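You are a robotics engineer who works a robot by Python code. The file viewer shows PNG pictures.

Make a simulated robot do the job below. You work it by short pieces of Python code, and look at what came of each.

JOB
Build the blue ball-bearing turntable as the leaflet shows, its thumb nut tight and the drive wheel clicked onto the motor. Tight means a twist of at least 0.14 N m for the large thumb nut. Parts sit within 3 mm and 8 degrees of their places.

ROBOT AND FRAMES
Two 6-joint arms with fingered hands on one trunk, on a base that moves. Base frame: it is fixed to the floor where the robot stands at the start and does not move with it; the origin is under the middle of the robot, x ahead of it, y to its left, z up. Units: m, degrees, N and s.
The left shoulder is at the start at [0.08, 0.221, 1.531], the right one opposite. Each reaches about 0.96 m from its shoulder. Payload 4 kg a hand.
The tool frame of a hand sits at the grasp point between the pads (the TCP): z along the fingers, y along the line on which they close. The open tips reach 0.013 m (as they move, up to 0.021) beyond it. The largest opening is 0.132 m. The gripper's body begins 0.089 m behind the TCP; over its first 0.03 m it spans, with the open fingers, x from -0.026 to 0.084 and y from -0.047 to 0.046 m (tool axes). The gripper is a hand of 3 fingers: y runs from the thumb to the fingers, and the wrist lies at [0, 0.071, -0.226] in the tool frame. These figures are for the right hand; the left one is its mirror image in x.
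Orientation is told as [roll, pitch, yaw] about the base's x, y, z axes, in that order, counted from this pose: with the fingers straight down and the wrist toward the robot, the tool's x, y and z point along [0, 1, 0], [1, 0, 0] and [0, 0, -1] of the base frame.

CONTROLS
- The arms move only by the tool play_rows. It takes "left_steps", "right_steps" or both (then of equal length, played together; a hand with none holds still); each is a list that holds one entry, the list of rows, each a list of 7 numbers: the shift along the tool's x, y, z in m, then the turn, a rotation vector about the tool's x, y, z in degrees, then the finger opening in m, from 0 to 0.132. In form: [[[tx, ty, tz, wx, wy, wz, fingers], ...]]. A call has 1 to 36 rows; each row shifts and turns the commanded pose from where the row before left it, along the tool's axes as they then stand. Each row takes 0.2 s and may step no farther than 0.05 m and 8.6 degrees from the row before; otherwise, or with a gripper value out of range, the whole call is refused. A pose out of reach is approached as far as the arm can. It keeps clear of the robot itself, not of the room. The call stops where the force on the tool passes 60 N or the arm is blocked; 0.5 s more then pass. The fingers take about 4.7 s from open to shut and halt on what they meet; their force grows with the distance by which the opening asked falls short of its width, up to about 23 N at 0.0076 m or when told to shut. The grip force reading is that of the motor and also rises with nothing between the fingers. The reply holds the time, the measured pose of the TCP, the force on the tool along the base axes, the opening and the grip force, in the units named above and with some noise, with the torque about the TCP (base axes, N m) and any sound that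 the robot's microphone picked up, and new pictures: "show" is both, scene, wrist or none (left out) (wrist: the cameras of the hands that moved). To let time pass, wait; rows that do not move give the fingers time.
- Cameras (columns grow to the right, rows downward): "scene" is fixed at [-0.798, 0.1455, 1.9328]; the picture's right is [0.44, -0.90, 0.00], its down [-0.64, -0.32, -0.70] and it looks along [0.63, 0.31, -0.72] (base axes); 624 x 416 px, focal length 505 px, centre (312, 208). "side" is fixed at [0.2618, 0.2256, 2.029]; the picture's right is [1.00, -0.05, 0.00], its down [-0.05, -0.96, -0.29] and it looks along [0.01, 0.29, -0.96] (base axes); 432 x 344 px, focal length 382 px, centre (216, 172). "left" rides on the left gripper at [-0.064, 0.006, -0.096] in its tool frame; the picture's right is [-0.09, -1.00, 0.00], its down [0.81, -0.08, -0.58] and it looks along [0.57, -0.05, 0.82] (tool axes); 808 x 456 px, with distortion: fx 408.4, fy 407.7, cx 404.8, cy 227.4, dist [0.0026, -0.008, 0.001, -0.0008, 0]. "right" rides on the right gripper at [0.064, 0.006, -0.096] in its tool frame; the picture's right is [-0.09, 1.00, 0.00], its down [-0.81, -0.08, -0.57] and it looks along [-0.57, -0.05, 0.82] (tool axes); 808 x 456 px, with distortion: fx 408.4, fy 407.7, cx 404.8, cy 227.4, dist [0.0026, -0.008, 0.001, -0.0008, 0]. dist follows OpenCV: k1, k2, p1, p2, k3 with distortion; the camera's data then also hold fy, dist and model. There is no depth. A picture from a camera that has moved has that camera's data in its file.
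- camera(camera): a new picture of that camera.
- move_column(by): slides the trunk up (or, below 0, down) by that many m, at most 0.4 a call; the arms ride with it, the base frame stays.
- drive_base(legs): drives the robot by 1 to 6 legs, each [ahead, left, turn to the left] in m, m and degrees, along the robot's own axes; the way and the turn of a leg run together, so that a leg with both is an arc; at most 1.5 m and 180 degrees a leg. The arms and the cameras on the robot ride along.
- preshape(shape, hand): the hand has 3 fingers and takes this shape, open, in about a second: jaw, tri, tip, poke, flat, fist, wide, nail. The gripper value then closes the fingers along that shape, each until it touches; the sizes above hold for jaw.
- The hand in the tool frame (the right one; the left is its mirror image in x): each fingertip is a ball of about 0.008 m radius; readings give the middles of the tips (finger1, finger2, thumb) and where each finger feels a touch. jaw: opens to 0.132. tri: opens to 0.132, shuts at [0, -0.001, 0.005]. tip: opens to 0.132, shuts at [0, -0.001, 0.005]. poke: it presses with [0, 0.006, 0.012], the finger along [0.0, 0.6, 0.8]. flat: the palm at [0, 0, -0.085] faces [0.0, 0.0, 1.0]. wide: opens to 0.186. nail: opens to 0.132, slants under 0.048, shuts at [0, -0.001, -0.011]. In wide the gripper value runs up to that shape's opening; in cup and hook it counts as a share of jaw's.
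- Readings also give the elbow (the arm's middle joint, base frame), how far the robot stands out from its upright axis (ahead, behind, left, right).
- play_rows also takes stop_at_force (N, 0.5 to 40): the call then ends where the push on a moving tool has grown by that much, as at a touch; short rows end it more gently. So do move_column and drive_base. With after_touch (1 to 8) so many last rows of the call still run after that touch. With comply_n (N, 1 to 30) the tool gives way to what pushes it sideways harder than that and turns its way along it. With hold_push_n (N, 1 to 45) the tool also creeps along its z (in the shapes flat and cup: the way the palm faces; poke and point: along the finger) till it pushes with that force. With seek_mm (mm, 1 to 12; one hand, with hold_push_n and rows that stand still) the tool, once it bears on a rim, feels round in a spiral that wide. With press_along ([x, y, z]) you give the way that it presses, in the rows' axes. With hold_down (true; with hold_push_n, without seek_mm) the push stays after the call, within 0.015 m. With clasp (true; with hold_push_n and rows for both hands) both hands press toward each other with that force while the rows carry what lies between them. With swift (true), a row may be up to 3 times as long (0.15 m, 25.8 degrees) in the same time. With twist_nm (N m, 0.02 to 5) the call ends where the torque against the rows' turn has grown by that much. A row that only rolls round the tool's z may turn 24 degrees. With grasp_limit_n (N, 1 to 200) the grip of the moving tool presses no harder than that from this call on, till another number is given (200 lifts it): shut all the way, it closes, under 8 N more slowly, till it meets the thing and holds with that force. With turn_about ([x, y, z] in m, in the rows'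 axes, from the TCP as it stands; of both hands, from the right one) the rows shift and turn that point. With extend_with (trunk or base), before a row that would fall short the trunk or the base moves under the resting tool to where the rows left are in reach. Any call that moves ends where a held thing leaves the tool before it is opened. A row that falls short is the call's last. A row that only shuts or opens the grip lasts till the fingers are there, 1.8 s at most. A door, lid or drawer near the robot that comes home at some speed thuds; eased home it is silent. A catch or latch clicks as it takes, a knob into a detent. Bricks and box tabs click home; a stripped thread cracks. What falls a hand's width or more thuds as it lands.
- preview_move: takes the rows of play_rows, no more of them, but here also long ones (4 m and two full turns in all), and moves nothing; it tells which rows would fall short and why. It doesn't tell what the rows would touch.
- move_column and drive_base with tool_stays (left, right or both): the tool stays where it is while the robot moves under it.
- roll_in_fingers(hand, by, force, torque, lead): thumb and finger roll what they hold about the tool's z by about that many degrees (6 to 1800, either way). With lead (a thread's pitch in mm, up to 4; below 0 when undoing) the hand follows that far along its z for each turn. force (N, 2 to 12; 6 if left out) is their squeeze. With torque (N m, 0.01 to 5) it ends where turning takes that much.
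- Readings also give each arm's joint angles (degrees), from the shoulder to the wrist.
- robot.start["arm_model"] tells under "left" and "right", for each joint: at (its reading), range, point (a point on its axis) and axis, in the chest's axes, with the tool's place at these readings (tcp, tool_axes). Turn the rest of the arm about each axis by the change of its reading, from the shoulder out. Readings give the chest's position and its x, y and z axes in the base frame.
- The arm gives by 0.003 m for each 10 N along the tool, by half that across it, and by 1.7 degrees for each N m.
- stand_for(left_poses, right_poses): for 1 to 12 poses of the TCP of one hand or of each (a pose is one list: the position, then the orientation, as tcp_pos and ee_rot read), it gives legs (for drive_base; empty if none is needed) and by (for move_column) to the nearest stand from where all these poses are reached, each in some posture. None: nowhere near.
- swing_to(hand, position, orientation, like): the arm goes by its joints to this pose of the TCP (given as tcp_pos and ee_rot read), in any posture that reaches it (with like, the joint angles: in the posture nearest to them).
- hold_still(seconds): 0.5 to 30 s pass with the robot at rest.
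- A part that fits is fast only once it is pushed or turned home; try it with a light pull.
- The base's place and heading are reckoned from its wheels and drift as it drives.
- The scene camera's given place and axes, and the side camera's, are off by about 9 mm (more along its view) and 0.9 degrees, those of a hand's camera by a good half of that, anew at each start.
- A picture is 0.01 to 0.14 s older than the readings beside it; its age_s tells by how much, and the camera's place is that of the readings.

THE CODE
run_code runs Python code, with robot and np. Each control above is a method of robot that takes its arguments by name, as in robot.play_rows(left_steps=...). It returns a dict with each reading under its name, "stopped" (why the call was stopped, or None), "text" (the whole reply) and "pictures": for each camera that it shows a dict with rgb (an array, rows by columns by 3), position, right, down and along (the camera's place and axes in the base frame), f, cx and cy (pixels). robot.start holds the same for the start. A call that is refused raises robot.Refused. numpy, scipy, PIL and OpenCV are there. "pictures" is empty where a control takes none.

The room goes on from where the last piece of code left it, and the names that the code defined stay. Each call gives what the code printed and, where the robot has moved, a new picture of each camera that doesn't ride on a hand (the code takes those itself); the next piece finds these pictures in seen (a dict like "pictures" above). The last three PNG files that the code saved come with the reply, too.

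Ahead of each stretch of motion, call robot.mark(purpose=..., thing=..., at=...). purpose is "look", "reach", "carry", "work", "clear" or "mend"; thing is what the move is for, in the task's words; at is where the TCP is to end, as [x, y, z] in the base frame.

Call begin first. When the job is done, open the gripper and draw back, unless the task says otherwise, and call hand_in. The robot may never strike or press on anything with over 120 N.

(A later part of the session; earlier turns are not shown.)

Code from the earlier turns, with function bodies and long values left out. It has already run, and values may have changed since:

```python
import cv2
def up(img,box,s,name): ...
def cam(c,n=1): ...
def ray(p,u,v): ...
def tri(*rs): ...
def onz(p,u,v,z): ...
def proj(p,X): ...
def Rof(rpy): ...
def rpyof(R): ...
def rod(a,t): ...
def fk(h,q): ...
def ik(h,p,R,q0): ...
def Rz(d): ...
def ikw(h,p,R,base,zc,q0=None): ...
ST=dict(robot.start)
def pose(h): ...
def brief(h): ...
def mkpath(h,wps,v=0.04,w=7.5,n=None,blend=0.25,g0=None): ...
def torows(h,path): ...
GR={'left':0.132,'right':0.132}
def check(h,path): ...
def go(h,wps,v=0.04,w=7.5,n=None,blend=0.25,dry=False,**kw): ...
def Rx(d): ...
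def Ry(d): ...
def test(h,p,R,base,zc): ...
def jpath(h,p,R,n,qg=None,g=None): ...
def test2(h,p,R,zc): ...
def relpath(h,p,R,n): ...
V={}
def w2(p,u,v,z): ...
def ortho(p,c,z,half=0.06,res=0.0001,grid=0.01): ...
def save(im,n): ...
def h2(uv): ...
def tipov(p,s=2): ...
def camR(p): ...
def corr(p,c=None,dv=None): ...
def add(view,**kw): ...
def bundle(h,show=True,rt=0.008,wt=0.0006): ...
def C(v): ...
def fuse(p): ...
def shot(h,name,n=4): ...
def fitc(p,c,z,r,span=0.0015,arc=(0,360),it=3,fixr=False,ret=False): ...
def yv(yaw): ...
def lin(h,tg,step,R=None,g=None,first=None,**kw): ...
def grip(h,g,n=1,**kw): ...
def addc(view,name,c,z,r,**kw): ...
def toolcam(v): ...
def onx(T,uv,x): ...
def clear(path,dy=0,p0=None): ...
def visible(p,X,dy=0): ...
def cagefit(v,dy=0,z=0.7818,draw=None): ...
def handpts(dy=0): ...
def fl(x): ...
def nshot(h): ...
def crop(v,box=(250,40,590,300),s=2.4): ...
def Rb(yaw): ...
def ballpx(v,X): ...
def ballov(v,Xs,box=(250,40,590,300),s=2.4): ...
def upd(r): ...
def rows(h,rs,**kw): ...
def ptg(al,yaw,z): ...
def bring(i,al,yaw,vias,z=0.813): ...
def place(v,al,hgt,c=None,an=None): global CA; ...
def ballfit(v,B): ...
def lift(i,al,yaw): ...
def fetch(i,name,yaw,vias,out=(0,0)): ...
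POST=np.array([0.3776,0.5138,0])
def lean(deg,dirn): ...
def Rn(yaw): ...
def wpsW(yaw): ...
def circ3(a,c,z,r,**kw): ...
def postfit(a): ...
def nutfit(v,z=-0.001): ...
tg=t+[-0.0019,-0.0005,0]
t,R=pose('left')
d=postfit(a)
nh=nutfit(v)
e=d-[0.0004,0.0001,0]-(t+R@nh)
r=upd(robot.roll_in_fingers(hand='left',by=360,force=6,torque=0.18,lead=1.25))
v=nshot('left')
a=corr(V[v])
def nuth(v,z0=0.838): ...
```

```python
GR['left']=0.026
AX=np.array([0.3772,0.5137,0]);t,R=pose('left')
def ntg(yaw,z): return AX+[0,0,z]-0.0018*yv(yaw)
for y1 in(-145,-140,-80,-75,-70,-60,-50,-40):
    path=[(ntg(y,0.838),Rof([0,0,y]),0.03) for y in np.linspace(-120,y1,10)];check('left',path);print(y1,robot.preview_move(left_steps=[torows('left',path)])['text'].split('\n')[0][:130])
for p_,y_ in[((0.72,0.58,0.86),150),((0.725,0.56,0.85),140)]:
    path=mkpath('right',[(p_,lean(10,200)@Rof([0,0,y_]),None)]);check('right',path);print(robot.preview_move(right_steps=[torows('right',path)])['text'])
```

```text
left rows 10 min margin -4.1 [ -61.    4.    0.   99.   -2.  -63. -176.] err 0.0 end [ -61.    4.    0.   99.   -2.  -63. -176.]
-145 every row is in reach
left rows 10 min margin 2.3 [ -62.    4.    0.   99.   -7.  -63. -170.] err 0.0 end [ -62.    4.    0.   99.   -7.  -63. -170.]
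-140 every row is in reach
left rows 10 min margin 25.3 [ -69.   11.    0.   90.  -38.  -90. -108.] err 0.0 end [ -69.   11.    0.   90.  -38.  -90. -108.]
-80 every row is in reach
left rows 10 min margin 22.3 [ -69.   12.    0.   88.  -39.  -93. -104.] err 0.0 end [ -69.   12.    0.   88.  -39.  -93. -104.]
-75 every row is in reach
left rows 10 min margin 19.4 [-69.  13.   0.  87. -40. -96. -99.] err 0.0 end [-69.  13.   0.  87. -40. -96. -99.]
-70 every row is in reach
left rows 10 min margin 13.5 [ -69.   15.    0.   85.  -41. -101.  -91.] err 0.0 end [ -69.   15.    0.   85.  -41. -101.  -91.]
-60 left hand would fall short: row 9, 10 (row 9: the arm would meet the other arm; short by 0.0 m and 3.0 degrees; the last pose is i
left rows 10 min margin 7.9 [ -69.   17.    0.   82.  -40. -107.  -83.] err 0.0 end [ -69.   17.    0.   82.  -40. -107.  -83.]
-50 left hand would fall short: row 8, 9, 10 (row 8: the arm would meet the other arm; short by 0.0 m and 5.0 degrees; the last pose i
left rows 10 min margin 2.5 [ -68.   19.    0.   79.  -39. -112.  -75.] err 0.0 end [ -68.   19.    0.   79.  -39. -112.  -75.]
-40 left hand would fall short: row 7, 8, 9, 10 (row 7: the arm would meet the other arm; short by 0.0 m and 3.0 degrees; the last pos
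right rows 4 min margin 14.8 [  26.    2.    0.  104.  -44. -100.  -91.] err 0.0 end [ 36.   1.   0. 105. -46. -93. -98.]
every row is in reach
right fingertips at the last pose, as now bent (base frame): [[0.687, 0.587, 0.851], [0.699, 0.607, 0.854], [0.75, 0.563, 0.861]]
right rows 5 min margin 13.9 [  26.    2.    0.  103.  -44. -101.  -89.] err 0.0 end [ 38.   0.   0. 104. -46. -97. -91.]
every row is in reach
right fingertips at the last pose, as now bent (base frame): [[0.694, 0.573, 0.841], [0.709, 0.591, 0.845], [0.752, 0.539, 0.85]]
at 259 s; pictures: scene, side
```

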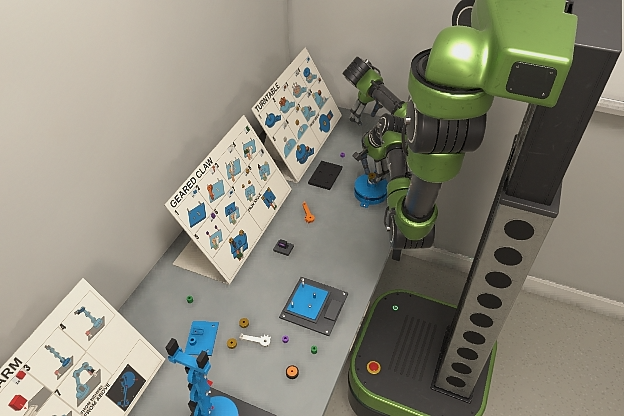

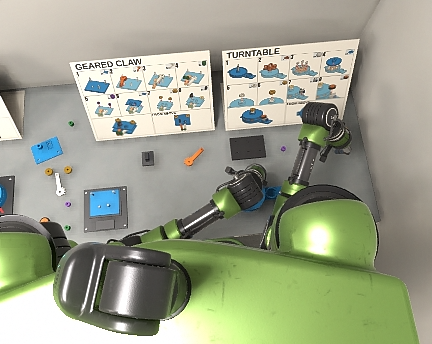

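```python
pa=mkpath('right',[((0.72,0.58,0.86),lean(10,200)@Rof([0,0,148]),None)],n=6);pa=pa+[pa[-1]]*5
GR['left']=0.032
pb=mkpath('left',[(ntg(-49,0.838),Rof([0,0,-49]),0.032)],n=11)
ra,rb=torows('right',pa),torows('left',pb)
tx=robot.preview_move(left_steps=[rb],right_steps=[ra])['text'];print(tx[:100]);assert tx.startswith('every row')
upd(robot.play_rows(left_steps=[rb],right_steps=[ra]));brief('left');brief('right')
v=nshot('left');a=corr(V[v]);t,R=pose('left')
def nutc(v,z0):
    a=corr(V[v]);t,R=a['tcp'];c=fitc(a,POST,z0,0.00444,span=.0015);print('nut',c,R.T@(np.r_[c[0],z0]-t));return R.T@(np.r_[c[0],z0]-t)
nc=nutc(v,0.840);save(crop(v,(300,70,510,270),4),'a.png')
e=nc-[0,0.0018,0];assert np.linalg.norm(e[:2])<0.003
TW=[9,15,18,18,15,12]
r=rows('left',[[e[0]*.6,e[1]*.6,0,0,0,0,0.0],[0,0,0,0,0,0,0.0]],grasp_limit_n=6)
r=rows('left',[[0,0,0,0,0,w,0.0] for w in TW],twist_nm=0.1,turn_about=[0,0.0018,0])
v=nshot('left');nutc(v,0.8397);save(crop(v,(300,70,510,270),4),'b.png')
```

```text
every row is in reach
left fingertips at the last pose, as now bent (base frame): [[0.382, 0.49, 0.8
t=261.9 left: p=[0.3764, 0.5144, 0.8364] r=[0.2, -0.1, -49.2] F=[-0.4, 0.4, -1.7] T=[0.02, 0.01, -0.02] w=0.0306 g=0.0 stop=None ["left joints allow a turn about the tool's z of: [90.0, -10.0]", "right joints allow a turn about the tool's z of: [30.0, -70.0]"]
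t=261.9 right: p=[0.7204, 0.5809, 0.8608] r=[-7.7, 6.1, 147.8] F=[0.1, 0.2, -0.6] T=[-0.03, 0.01, 0.03] w=0.0495 g=0.0 stop=None ["left joints allow a turn about the tool's z of: [90.0, -10.0]", "right joints allow a turn about the tool's z of: [30.0, -70.0]"]
l92 fused tcp [0.3764 0.5148 0.8365] [  0.22  -0.05 -49.18] raw diff [ 0.4 -0.5 -0.1]
nut (array([0.3773, 0.5137]), 0.00433, 0.039) [ 0.      0.0014 -0.0035]
t=263.2 left: p=[0.3768, 0.5141, 0.8359] r=[0.1, -0.1, -49.3] F=[-0.2, -0.2, 0.8] T=[-0.03, -0.02, -0.01] w=0.0214 g=5.8 stop=None ["left joints allow a turn about the tool's z of: [90.0, -10.0]"]
  tips [[-0.0126, 0.0185, 0.0049], [0.0118, 0.018, 0.0053], [-0.0005, -0.019, 0.004]] touch [[-0.0084, 0.0132, 0.0054], [0.008, 0.0128, 0.0045], [-0.0009, -0.0124, 0.0037]] meanF None
t=265.0 left: p=[0.3783, 0.5145, 0.8372] r=[0.2, 0.2, -136.0] F=[-0.3, -1.0, 0.7] T=[-0.05, -0.03, -0.03] w=0.0211 g=6.2 stop=None ["left joints allow a turn about the tool's z of: [0.0, -100.0]"]
  tips [[-0.0126, 0.0185, 0.0049], [0.0118, 0.018, 0.0053], [-0.0005, -0.019, 0.004]] touch [[-0.0076, 0.0126, 0.005], [0.0091, 0.0125, 0.0051], [-0.0012, -0.012, 0.0045]] meanF None
l93 fused tcp [0.3787 0.5146 0.8373] [   0.17    0.23 -136.06] raw diff [ 0.4 -0.6 -0.2]
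nut (array([0.3777, 0.5131]), 0.00441, 0.042) [ 0.0004  0.0018 -0.0024]
at 265 s; pictures: scene, side, a.png, b.png
```

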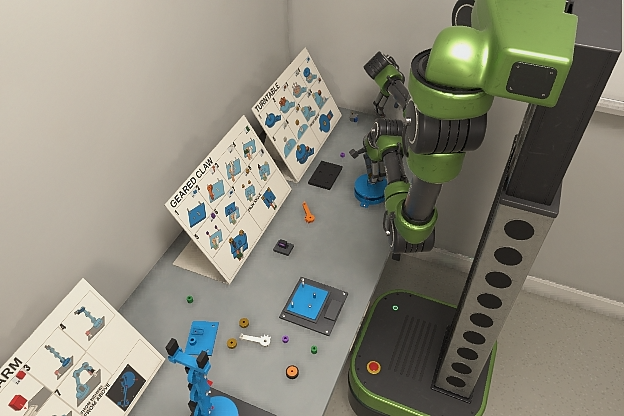

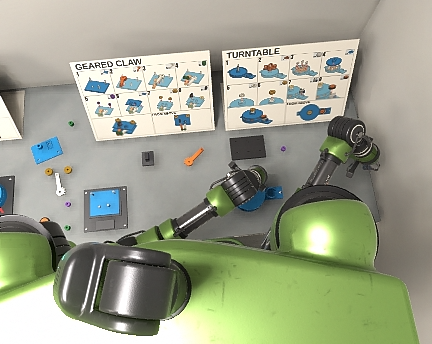

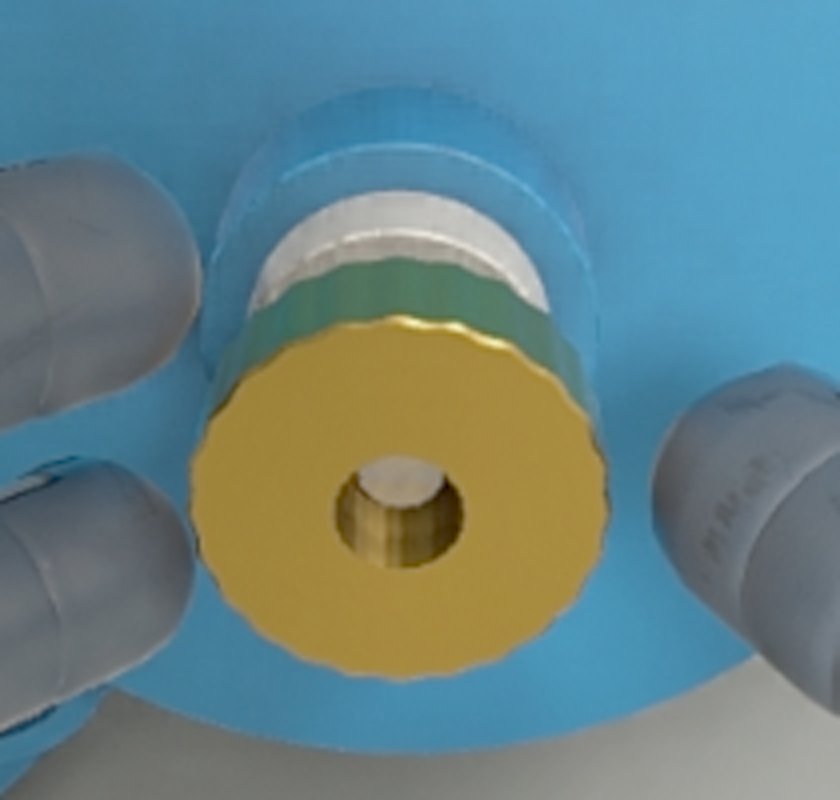

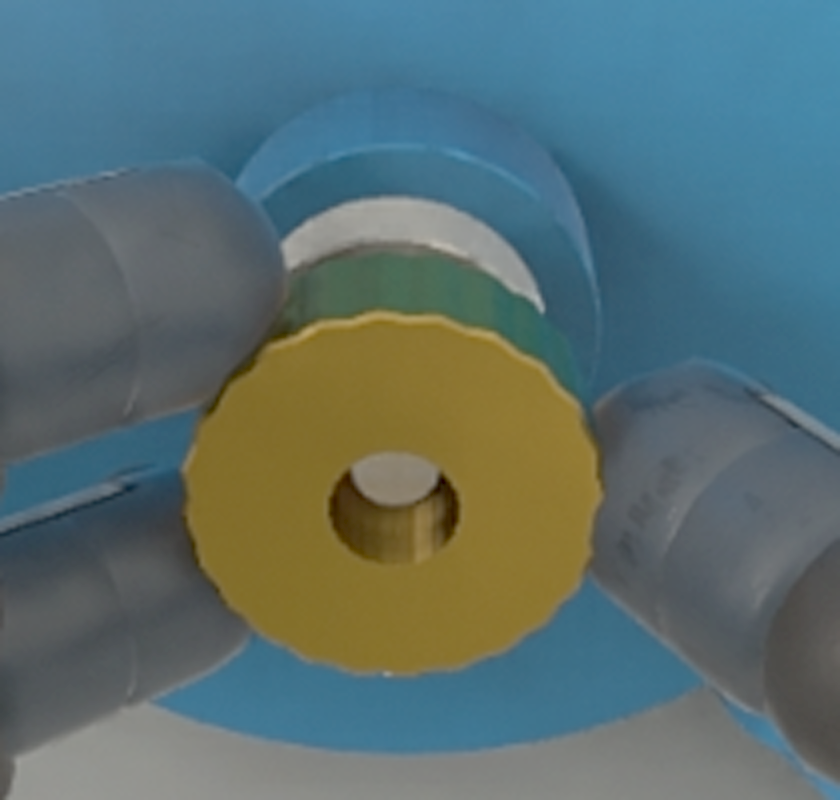

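```python
NS=1
def stroke(dz):
    r=upd(robot.play_rows(left_steps=[[[0,0,0,0,0,0,0.031]]+[[0,0,0,0,0,-float(w),0.031] for w in TW]+[[0,0,0,0,0,0,0.0]]],turn_about=[0,0.0018,0]))
    assert not r['stopped'],r['stopped']
    g0=r['left_grasp_force']
    r=upd(robot.play_rows(left_steps=[[[0,0,dz,0,0,0,0.0]]+[[0,0,0,0,0,float(w),0.0] for w in TW]],twist_nm=0.1,turn_about=[0,0.0018,0]));GR['left']=0.0
    print(r['time'],g0,r['left_tcp_pos'],r['left_ee_rot'],r['left_force'],r['left_ft_torque'],r['left_grasp_force'],r['stopped'],[k+str(r[k]) for k in r if 'sound' in k or 'heard' in k]);return r
for i in range(6):
    r=stroke(0.0 if i<3 else 0.0003);NS+=1
    if r['stopped'] or abs(r['left_ft_torque'][2])>0.08 or np.linalg.norm(r['left_force'])>8: break
v=nshot('left');nutc(v,0.838);save(np.hstack([crop(k,(300,70,510,270),3.8) for k in('l93',v)]),'a.png')
```

```text
271.0 4.4 [0.3802, 0.5137, 0.8369] [0.2, 0.2, -136.2] [-0.4, -2.3, -0.3] [0.01, -0.03, 0.04] 5.7 None []
276.6 6.1 [0.379, 0.5147, 0.8367] [0.2, 0.3, -136.1] [-0.8, -1.9, 0.1] [-0.03, -0.01, 0.02] 5.6 None []
282.0 4.5 [0.3794, 0.5144, 0.8362] [0.0, 0.3, -136.3] [-3.4, -2.6, -0.3] [-0.02, 0.03, 0.0] 6.0 None []
287.7 4.0 [0.379, 0.514, 0.8366] [0.2, 0.2, -136.2] [-0.7, -1.8, -0.8] [-0.05, 0.05, 0.02] 6.0 None []
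293.3 5.6 [0.3788, 0.5143, 0.8363] [0.1, 0.4, -136.3] [-1.4, -3.3, -0.2] [-0.03, 0.06, 0.04] 5.9 None []
298.7 6.1 [0.3788, 0.5154, 0.8355] [0.1, 0.4, -136.3] [-1.5, -3.6, 0.3] [-0.02, 0.02, 0.01] 5.9 None []
l94 fused tcp [0.3794 0.515  0.8352] [   0.03    0.39 -136.25] raw diff [ 1.5 -0.3  0.4]
nut (array([0.3772, 0.514 ]), 0.00433, 0.041) [-0.0008  0.0022 -0.0028]
at 299 s; pictures: scene, side, a.png
```

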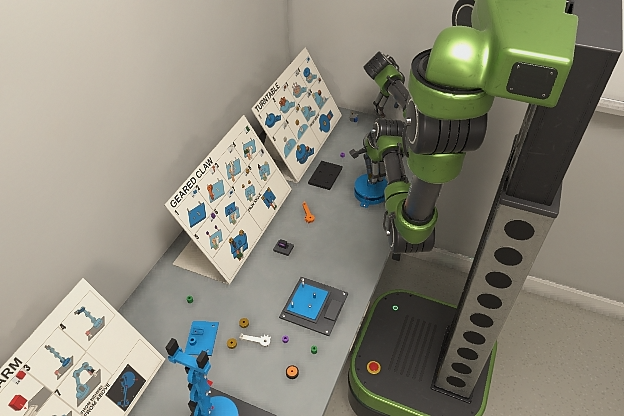

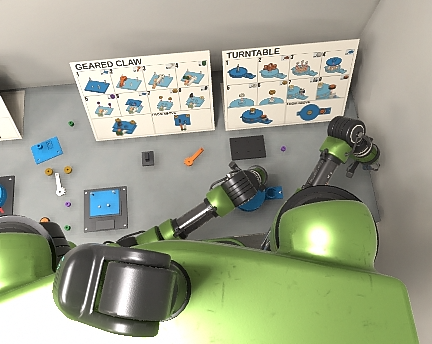

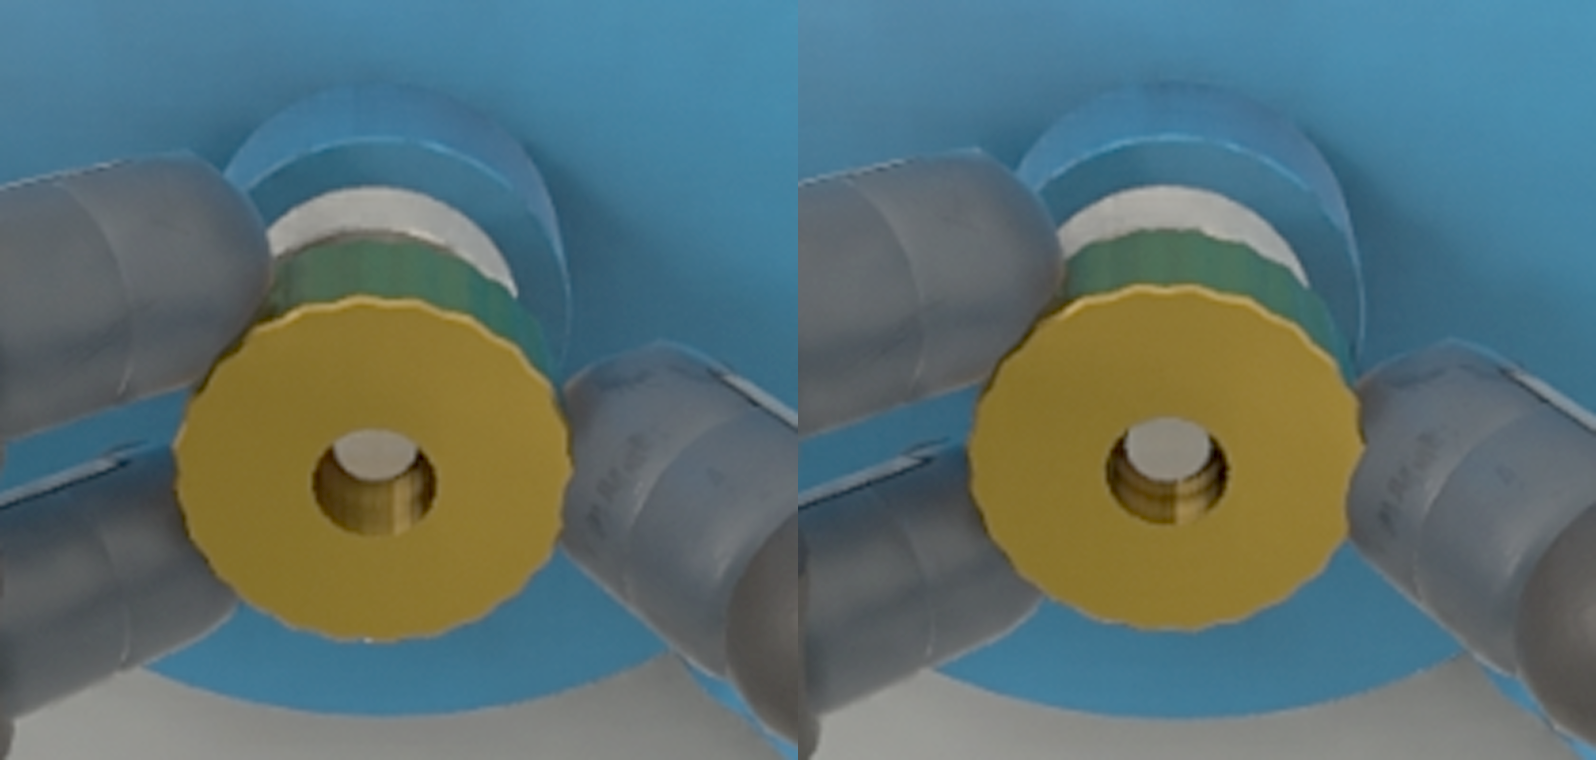

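```python
def stroke(dz,sh=(0,0,0)):
    s=[float(x) for x in pose('left')[1].T@np.array(sh)]
    r=upd(robot.play_rows(left_steps=[[[0,0,0,0,0,0,0.031]]+[(s if i==0 else [0,0,0])+[0,0,-float(w),0.031] for i,w in enumerate([8,16,18,18,15,12])]+[[0,0,0,0,0,0,0.0]]],turn_about=[0,0.0018,0]))
    assert not r['stopped'],r['stopped']
    g0=r['left_grasp_force'];f0=r['left_force']
    r=upd(robot.play_rows(left_steps=[[[0,0,dz,0,0,0,0.0]]+[[0,0,0,0,0,float(w),0.0] for w in TW]],twist_nm=0.1,turn_about=[0,0.0018,0]));GR['left']=0.0
    print(r['time'],g0,f0,r['left_tcp_pos'],r['left_ee_rot'],r['left_force'],r['left_ft_torque'],r['left_grasp_force'],r['stopped'],[k+str(r[k]) for k in r if 'sound' in k or 'heard' in k]);return r
for i in range(7):
    r=stroke(0.0003,(-0.0004,-0.0004,0) if i==0 else (0,0,0));NS+=1
    if r['stopped'] or abs(r['left_ft_torque'][2])>0.08 or np.linalg.norm(r['left_force'])>8: break
brief('left');v=nshot('left');nutc(v,0.8365);save(np.hstack([crop(k,(300,70,510,270),3.8) for k in('l94',v)]),'a.png')
```

```text
305.1 6.3 [-1.6, 1.2, -1.3] [0.3789, 0.5147, 0.8354] [-0.1, 0.3, -136.4] [-2.5, 1.0, -0.4] [-0.03, 0.02, 0.01] 6.0 None []
310.7 5.6 [-0.3, -0.8, -0.5] [0.3797, 0.5157, 0.8355] [0.0, 0.2, -136.4] [-3.5, 0.4, 0.5] [-0.04, 0.05, 0.02] 6.3 None []
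316.9 4.1 [1.1, -1.1, -0.7] [0.3783, 0.5142, 0.8357] [0.0, 0.4, -136.4] [-4.0, 1.4, -0.5] [0.0, 0.03, 0.04] 6.4 None []
322.5 4.0 [0.3, 0.4, 1.0] [0.3785, 0.5142, 0.8345] [-0.1, 0.4, -136.3] [-3.1, -0.6, -0.4] [-0.01, 0.0, 0.02] 5.7 None []
327.8 4.3 [-0.9, 0.7, 0.4] [0.3773, 0.5153, 0.8351] [-0.1, 0.4, -136.3] [-2.3, 1.9, -1.1] [0.02, 0.04, 0.02] 5.8 None []
333.7 6.4 [-0.4, 0.2, -0.3] [0.3789, 0.5138, 0.8344] [0.0, 0.2, -135.0] [-0.7, -0.2, 0.7] [-0.02, 0.02, 0.16] 6.1 stopped in row 7 (left hand): the torque grew by the amount asked; the commanded pose is now the measured one []
t=333.7 left: p=[0.3789, 0.5138, 0.8344] r=[0.0, 0.2, -135.0] F=[-0.7, -0.2, 0.7] T=[-0.02, 0.02, 0.16] w=0.0195 g=6.1 stop=stopped in row 7 (left hand): the torque grew by the amount asked; the commanded pose is now the measured one ["left joints allow a turn about the tool's z of: [0.0, -100.0]", 'stopped in row 7 (left hand): the torque grew by the amount asked; the commanded pose is now the measured one']
l95 fused tcp [0.3792 0.5143 0.8344] [  -0.      0.27 -135.03] raw diff [-0.3 -1.2 -0. ]
nut (array([0.3783, 0.5133]), 0.00428, 0.063) [ 0.      0.0014 -0.0021]
at 334 s; pictures: scene, side, a.png
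```

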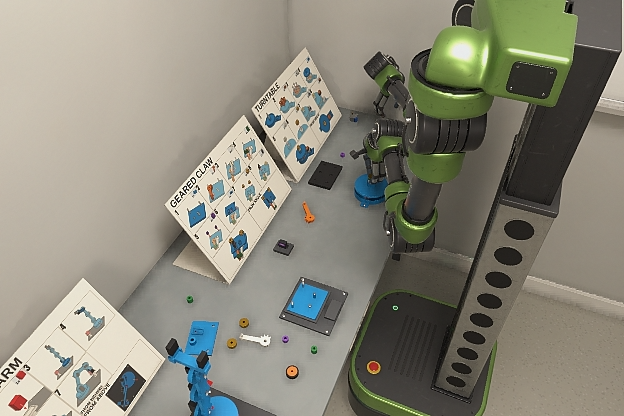

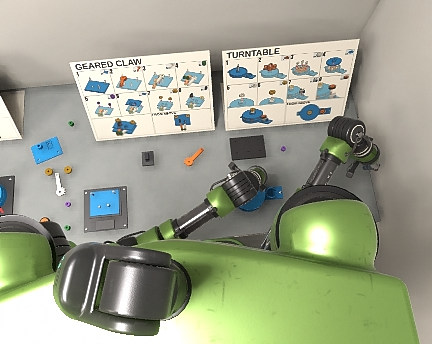

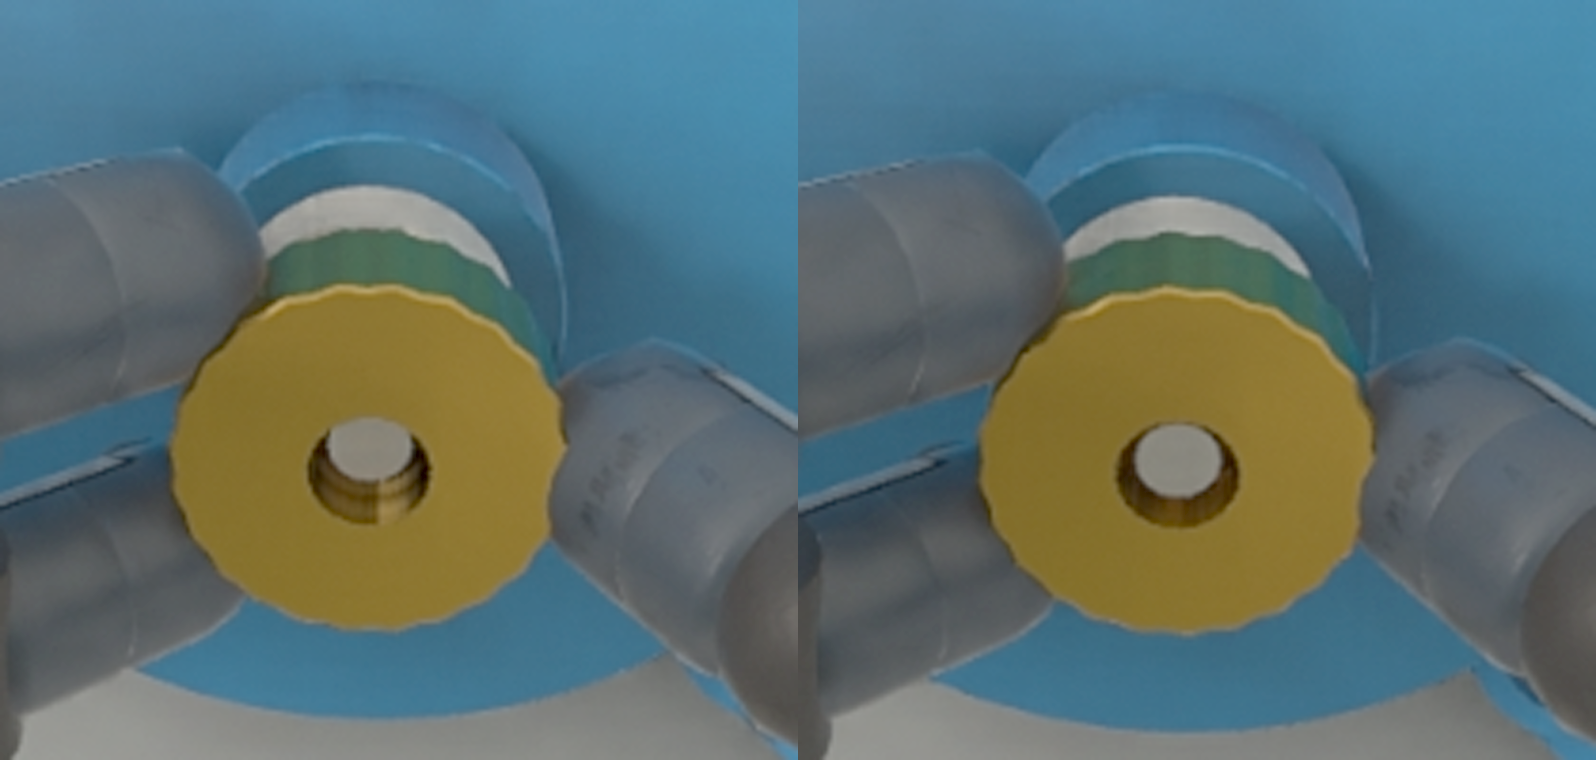

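```python
r=rows('left',[[0,0,0,0,0,0,0.031]]+[[0,0,0,0,0,-w,0.031] for w in(10,16,10)]+[[0,0,0,0,0,0,0.0]]*3,turn_about=[0,0.0016,0],grasp_limit_n=12)
v0=nshot('left')
r=rows('left',[[0,0,0,0,0,1.5,0.0]]*24,twist_nm=0.2,turn_about=[0,0.0016,0])
v=nshot('left')
r=upd(robot.hold_still(seconds=0.5));brief('left')
save(np.hstack([crop(k,(300,70,510,270),3.8) for k in(v0,v)]),'a.png')
```

```text
t=337.1 left: p=[0.3764, 0.5155, 0.8332] r=[0.2, 0.1, -99.2] F=[0.1, 0.3, -0.7] T=[0.01, 0.01, 0.01] w=0.0199 g=12.4 stop=None ["left joints allow a turn about the tool's z of: [40.0, -60.0]"]
  tips [[-0.0124, 0.0171, 0.005], [0.0125, 0.018, 0.0049], [0.0003, -0.0175, 0.0041]] touch [[-0.0086, 0.0123, 0.0052], [0.0087, 0.0131, 0.005], [0.0, -0.0124, 0.0042]] meanF [-0.24, 0.19, 0.12]
l96 fused tcp [0.377  0.5151 0.8338] [  0.17   0.14 -99.15] raw diff [ 1.4  0.7 -1.1]
t=342.6 left: p=[0.3776, 0.516, 0.8332] r=[0.0, -0.1, -115.1] F=[-2.8, 1.3, 0.1] T=[0.01, 0.01, 0.19] w=0.0199 g=12.2 stop=stopped in row 12 (left hand): the torque grew by the amount asked; the commanded pose is now the measured one ["left joints allow a turn about the tool's z of: [20.0, -80.0]", 'stopped in row 12 (left hand): the torque grew by the amount asked; the commanded pose is now the measured one']
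  tips [[-0.0116, 0.0184, 0.0047], [0.0117, 0.0162, 0.0048], [0.0003, -0.0175, 0.0041]] touch [[-0.0079, 0.0127, 0.0046], [0.0081, 0.0126, 0.0045], [0.0015, -0.0119, 0.0042]] meanF None
l97 fused tcp [0.3778 0.5156 0.8334] [  -0.04   -0.07 -115.04] raw diff [ 0.8  0.6 -0.4]
t=343.2 left: p=[0.3776, 0.516, 0.8332] r=[0.0, -0.1, -115.1] F=[-2.2, 1.6, -0.2] T=[-0.01, -0.01, 0.14] w=0.0199 g=11.8 stop=None []
at 343 s; pictures: scene, side, a.png
```

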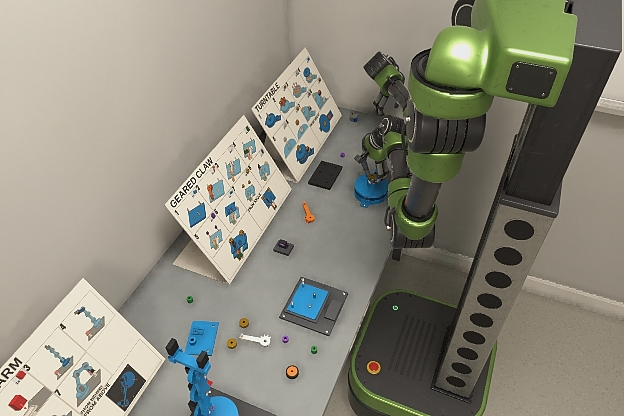

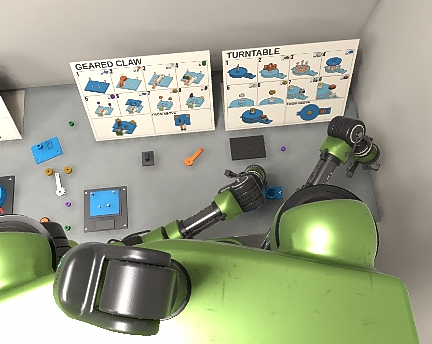

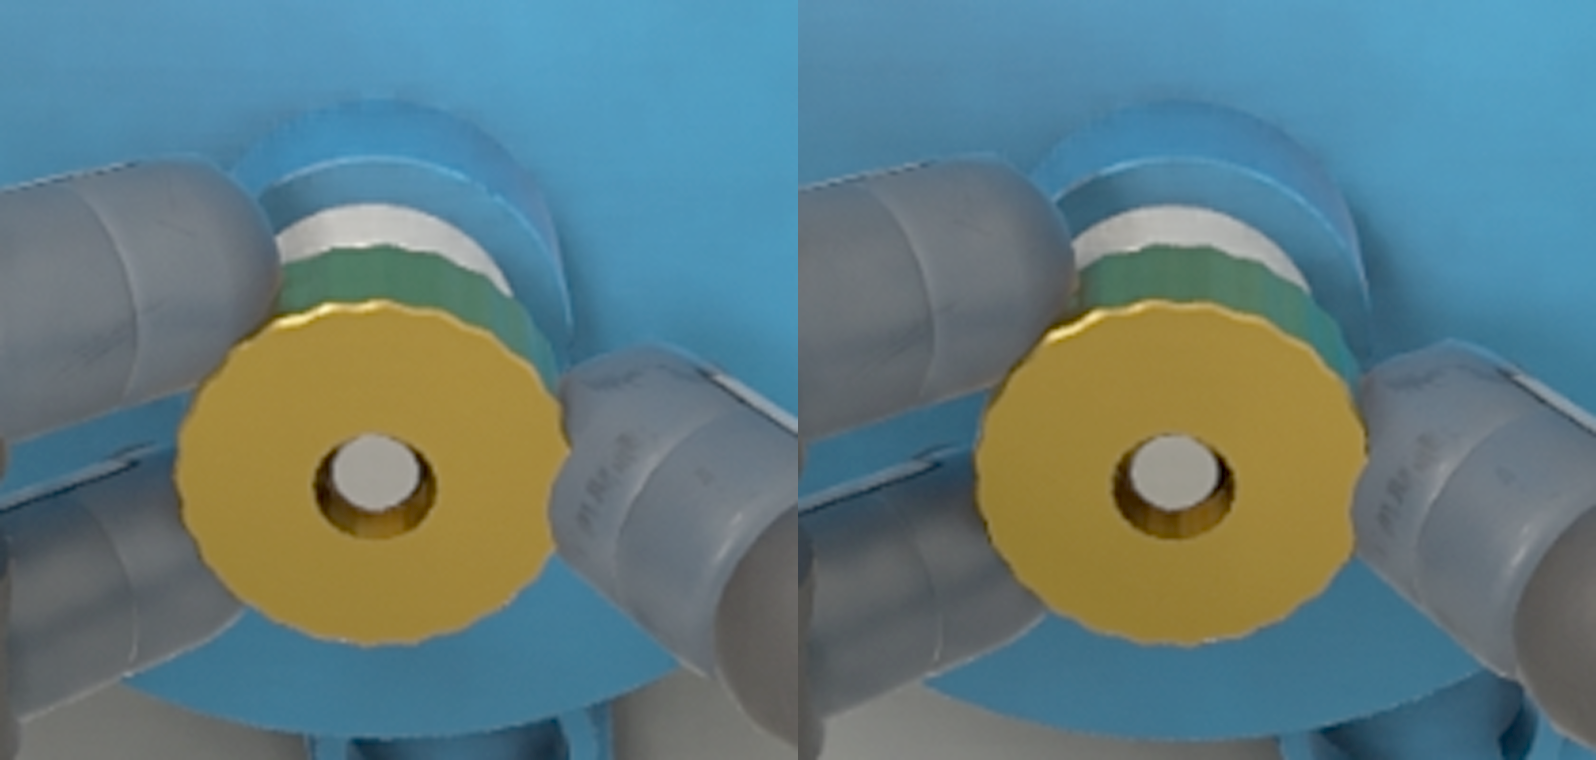

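```python
r=rows('left',[[0,0,0,0,0,1.5,0.0]]*5,twist_nm=0.12,turn_about=[0,0.0016,0])
for i in range(2):
    r=upd(robot.hold_still(seconds=0.5));brief('left')
v1=nshot('left');save(np.hstack([crop(k,(300,70,510,270),3.8) for k in(v,v1)]),'a.png')
```

```text
t=344.7 left: p=[0.3798, 0.5158, 0.833] r=[0.3, -0.3, -122.3] F=[1.5, -1.0, -0.4] T=[-0.03, -0.03, 0.18] w=0.0199 g=12.3 stop=None ["left joints allow a turn about the tool's z of: [20.0, -80.0]"]
  tips [[-0.0116, 0.0184, 0.0047], [0.0117, 0.0162, 0.0048], [0.0003, -0.0175, 0.0041]] touch [[-0.0078, 0.0136, 0.005], [0.0078, 0.0134, 0.0058], [-0.0011, -0.0119, 0.0043]] meanF None
t=345.2 left: p=[0.3797, 0.5159, 0.833] r=[0.3, -0.3, -122.2] F=[1.9, -1.5, 0.5] T=[0.03, -0.04, 0.17] w=0.0198 g=12.0 stop=None []
t=345.7 left: p=[0.3797, 0.5159, 0.833] r=[0.3, -0.3, -122.2] F=[1.6, -1.4, 0.9] T=[-0.04, 0.0, 0.22] w=0.0198 g=11.2 stop=None []
l98 fused tcp [0.3794 0.5156 0.8335] [   0.23   -0.24 -122.22] raw diff [-0.1  0.9 -1. ]
at 346 s; pictures: scene, side, a.png
```

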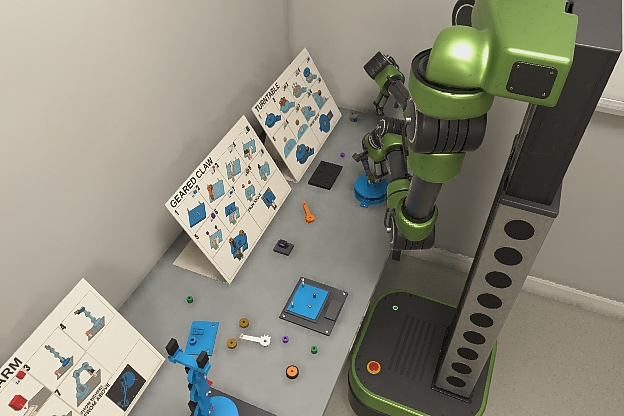

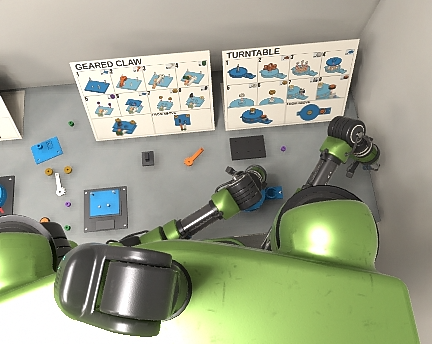

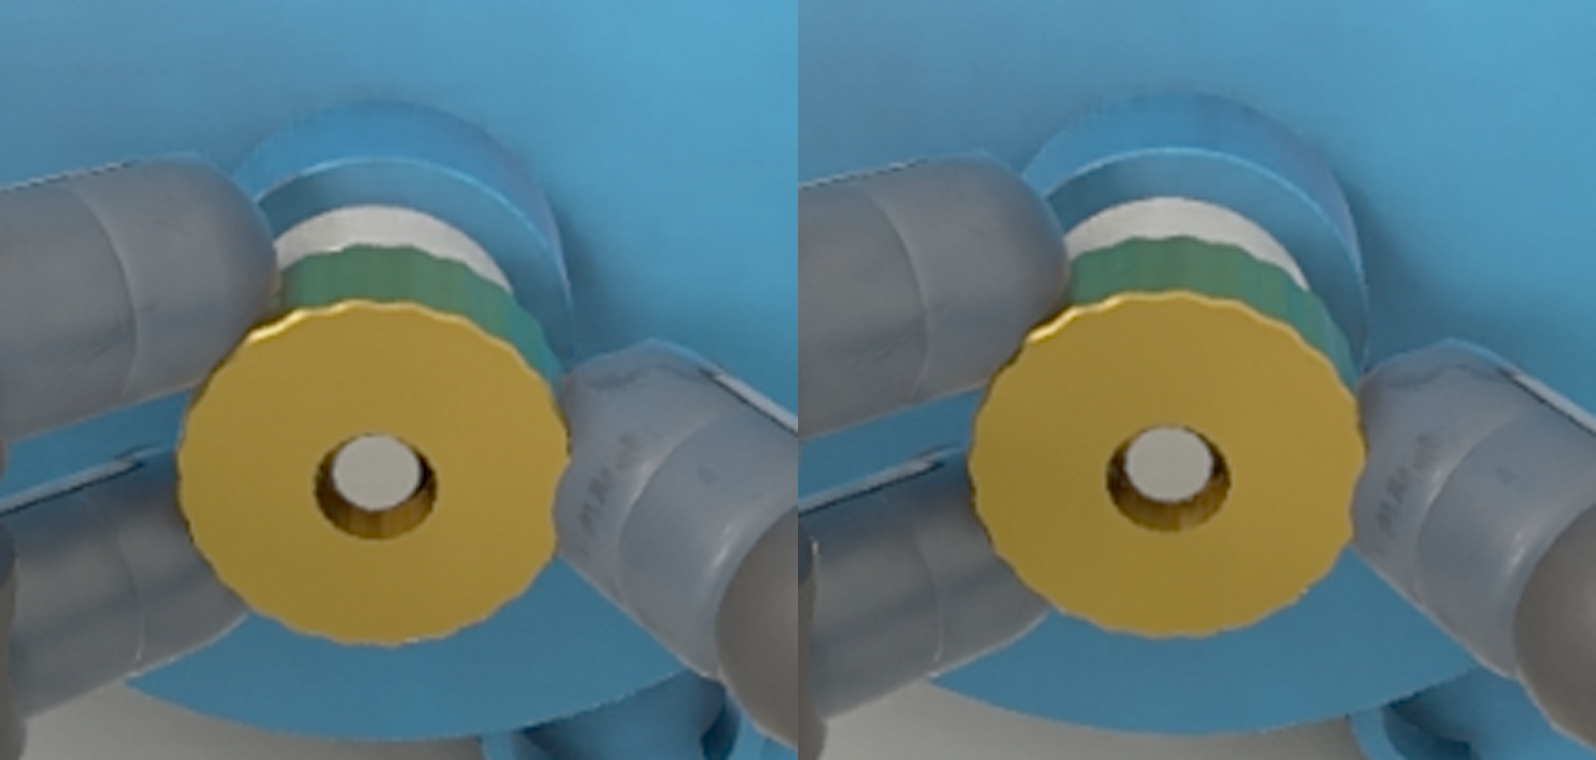

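```python
import inspect
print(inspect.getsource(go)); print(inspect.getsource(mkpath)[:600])
s=cam('scene',3);d=cam('side',3)
save(cv2.resize(s['rgb'],None,fx=2,fy=2,interpolation=cv2.INTER_CUBIC),'a.png')
save(cv2.resize(d['rgb'],None,fx=3,fy=3,interpolation=cv2.INTER_CUBIC),'b.png')
v1=nshot('left');v2=nshot('right')
save(np.vstack([V[v1]['rgb'],V[v2]['rgb']]),'c.png');print(v1,v2)
print(ST['text'])
```

```text
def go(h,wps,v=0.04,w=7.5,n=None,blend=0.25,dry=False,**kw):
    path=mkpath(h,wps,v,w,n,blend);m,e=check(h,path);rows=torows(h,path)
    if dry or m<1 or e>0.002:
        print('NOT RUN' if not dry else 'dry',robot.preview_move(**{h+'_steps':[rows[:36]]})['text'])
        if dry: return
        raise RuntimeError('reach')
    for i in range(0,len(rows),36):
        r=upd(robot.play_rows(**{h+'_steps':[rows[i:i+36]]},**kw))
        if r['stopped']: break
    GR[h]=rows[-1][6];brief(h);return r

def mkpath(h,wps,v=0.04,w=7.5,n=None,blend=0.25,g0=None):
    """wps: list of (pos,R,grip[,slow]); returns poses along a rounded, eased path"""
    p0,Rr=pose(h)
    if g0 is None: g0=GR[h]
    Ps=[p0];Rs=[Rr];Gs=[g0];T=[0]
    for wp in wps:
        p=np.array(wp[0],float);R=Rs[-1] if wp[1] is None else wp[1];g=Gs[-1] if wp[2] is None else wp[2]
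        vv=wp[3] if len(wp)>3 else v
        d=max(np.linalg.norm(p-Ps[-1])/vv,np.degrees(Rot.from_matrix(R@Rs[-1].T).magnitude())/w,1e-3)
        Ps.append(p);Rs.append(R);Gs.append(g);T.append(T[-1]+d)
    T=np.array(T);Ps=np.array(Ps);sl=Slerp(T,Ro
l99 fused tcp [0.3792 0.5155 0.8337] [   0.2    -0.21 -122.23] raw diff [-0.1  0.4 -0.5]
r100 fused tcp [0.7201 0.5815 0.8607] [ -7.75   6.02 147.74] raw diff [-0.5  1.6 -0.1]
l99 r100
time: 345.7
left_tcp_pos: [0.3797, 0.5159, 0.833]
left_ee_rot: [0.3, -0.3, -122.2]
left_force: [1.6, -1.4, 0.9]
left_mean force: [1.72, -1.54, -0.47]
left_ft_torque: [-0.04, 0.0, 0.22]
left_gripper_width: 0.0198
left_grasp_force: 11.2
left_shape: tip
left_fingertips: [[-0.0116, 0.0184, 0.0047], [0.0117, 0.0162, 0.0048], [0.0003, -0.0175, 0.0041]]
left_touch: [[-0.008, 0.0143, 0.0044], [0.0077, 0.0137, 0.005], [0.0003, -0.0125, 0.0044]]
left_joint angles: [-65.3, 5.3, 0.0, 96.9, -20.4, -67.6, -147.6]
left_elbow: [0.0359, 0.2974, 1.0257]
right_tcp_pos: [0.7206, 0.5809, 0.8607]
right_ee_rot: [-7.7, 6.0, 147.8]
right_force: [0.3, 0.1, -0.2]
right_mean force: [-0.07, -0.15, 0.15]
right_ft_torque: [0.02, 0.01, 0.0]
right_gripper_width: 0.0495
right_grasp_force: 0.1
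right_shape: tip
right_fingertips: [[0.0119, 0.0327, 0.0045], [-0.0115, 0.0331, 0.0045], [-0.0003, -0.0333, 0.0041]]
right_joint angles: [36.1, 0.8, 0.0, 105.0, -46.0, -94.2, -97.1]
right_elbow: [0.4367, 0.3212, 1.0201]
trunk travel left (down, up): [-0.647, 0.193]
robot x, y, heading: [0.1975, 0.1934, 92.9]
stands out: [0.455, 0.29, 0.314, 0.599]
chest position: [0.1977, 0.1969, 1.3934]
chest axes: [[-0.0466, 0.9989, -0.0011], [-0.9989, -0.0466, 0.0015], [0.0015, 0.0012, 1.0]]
at 346 s; pictures: a.png, b.png, c.png
```

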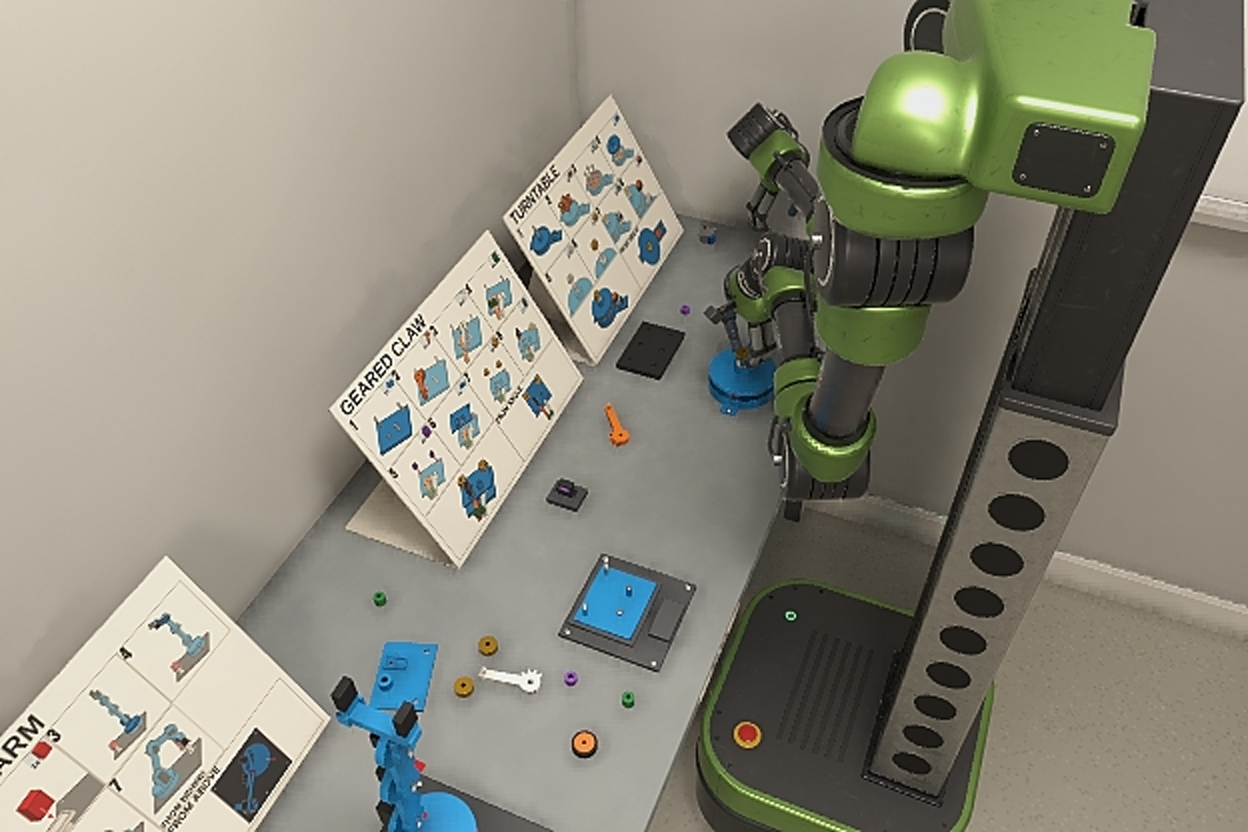

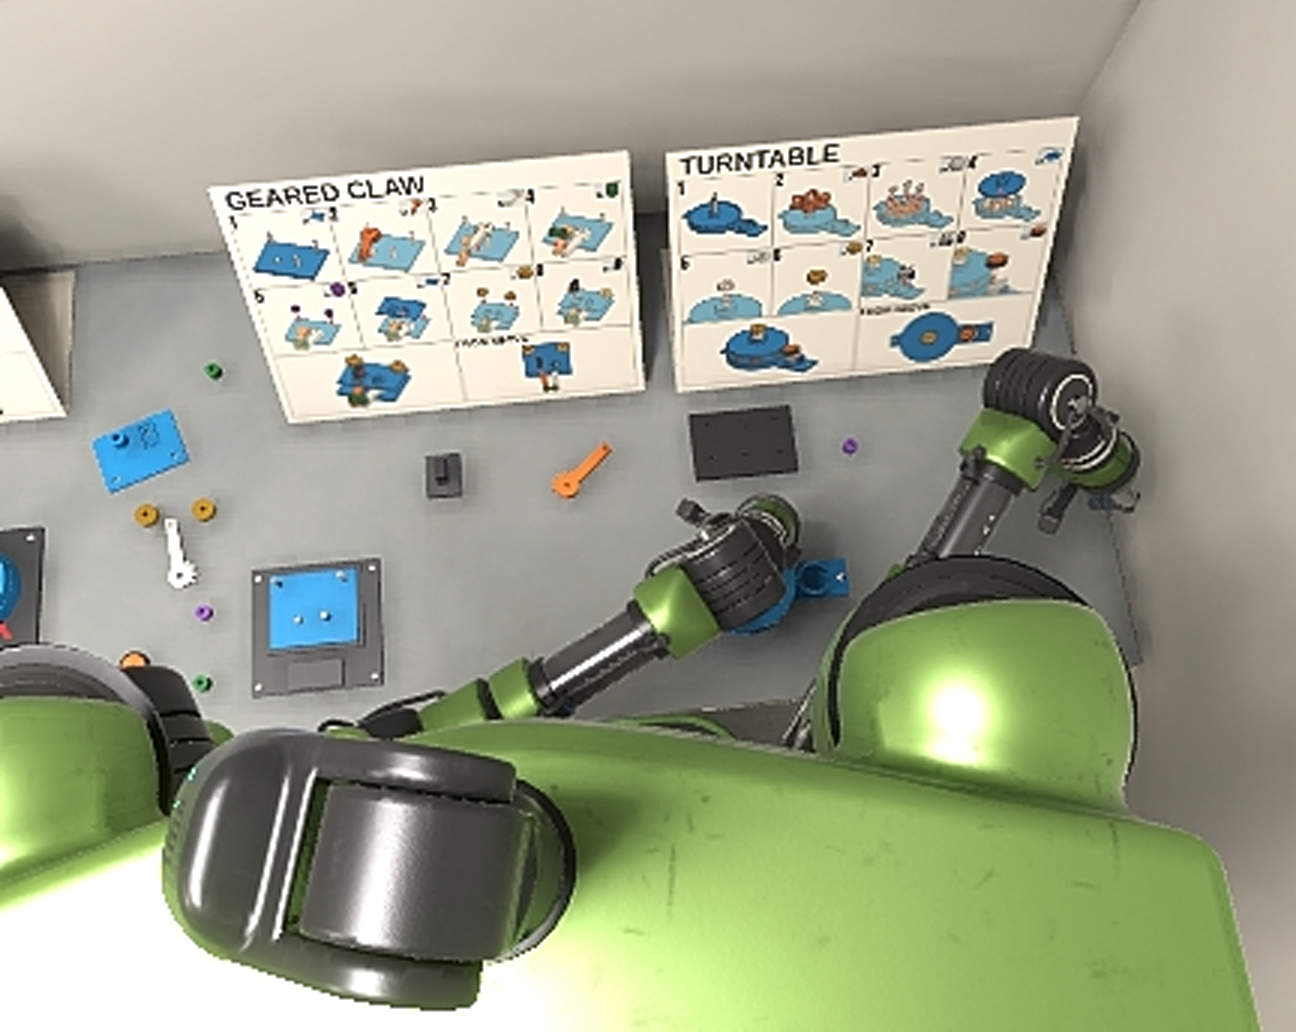

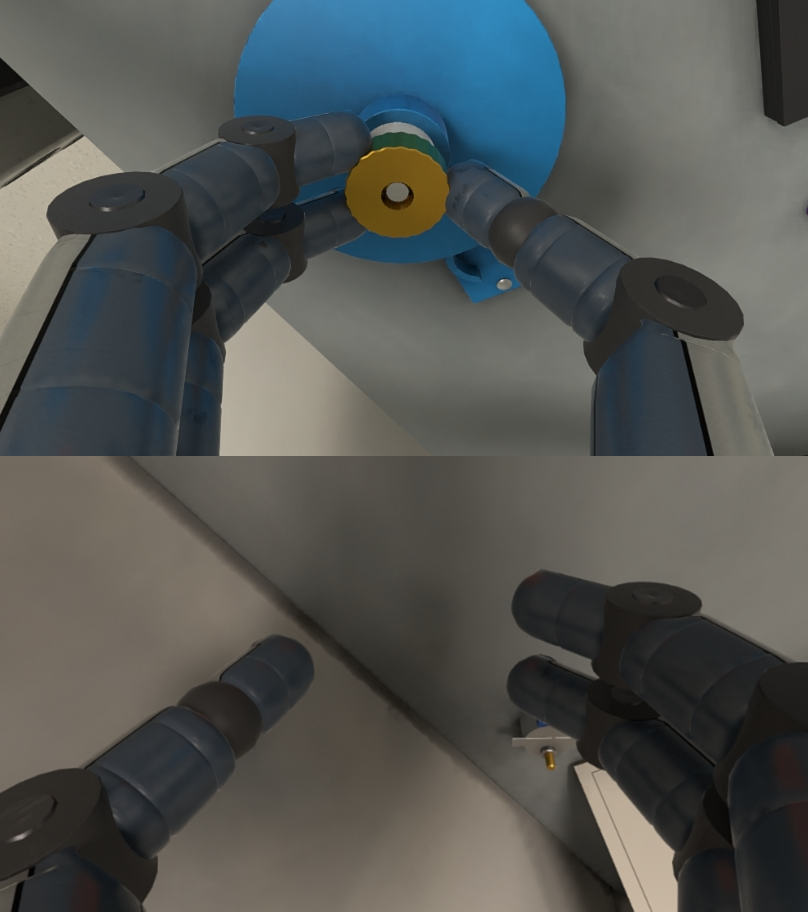

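```python
def sideview(v,x,half=0.07,res=0.0002):
    p=toolcam(v);n=int(2*half/res)
    ys=-half+(np.arange(n)+.5)*res;zs=0.09-(np.arange(int(0.11/res))+.5)*res
    Y,Z=np.meshgrid(ys,zs);P=np.stack([np.full(Y.size,x),-Y.ravel(),Z.ravel()],1)
    uv=proj(p,P).astype(np.float32);o=cv2.remap(p['rgb'],uv[:,0].reshape(Y.shape),uv[:,1].reshape(Y.shape),cv2.INTER_CUBIC)
    o=np.clip((o/255.)**.55*255,0,255).astype(np.uint8)
    for g in np.arange(-0.06,0.07,0.01):
        i=int((g+half)/res);o[:,i]=o[:,i]*.6+np.array([255,255,0])*.4;cv2.putText(o,f'{g*1000:.0f}',(i+2,12),0,.4,(255,255,255))
    for g in np.arange(-0.01,0.09,0.01):
        i=int((0.09-g)/res);o[i]=o[i]*.6+np.array([255,255,0])*.4;cv2.putText(o,f'{g*1000:.0f}',(2,i-2),0,.4,(255,255,255))
    return o
save(np.hstack([sideview('r100',0.012),sideview('r100',0.0)]),'a.png')
save(np.hstack([sideview('l99',-0.012),sideview('l99',0.0)]),'b.png')
for j in robot.start['arm_model']['right']['joints'] if 'joints' in robot.start['arm_model']['right'] else [robot.start['arm_model']['right']]: print(j)
print(list(V.keys())[-30:])
```

```text
{'at': [-28.17, 48.73, 0.0, 32.14, 19.63, -115.86, 31.19], 'range': [[-107.0, 107.0], [-66.0, 124.0], [0.0, 0.0], [2.0, 147.0], [-164.0, 164.0], [-115.0, 115.0], [-172.0, 172.0]], 'point': [[0.0742, -0.2223, 0.1038], [0.0745, -0.2222, 0.0002], [0.1493, -0.1822, -0.0737], [0.3458, -0.0772, -0.2175], [0.436, -0.0289, -0.272], [0.6385, 0.0795, -0.3081], [0.5939, 0.0795, -0.362]], 'axis': [[0.0036, 0.0009, -1.0], [0.472, -0.8816, 0.0009], [0.0, 0.0, 0.0], [0.472, -0.8816, 0.0009], [0.871, 0.4662, -0.1552], [0.3988, -0.8552, -0.3311], [-0.6382, 0.0004, -0.7698]], 'slides': [False, False, False, False, False, False, False], 'tcp': [0.5692, 0.0796, -0.5341], 'tool_axes': [[-0.0001, 1.0, 0.0007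], [1.0, 0.0001, 0.0059], [0.0059, 0.0007, -1.0]]}
['l71', 'l72', 'r73', 'l74', 'l75', 'l76', 'l77', 'l78', 'l79', 'l80', 'l81', 'l82', 'l83', 'l84', 'l85', 'l86', 'l87', 'l88', 'l89', 'l90', 'l91', 'l92', 'l93', 'l94', 'l95', 'l96', 'l97', 'l98', 'l99', 'r100']
at 346 s; pictures: a.png, b.png
```

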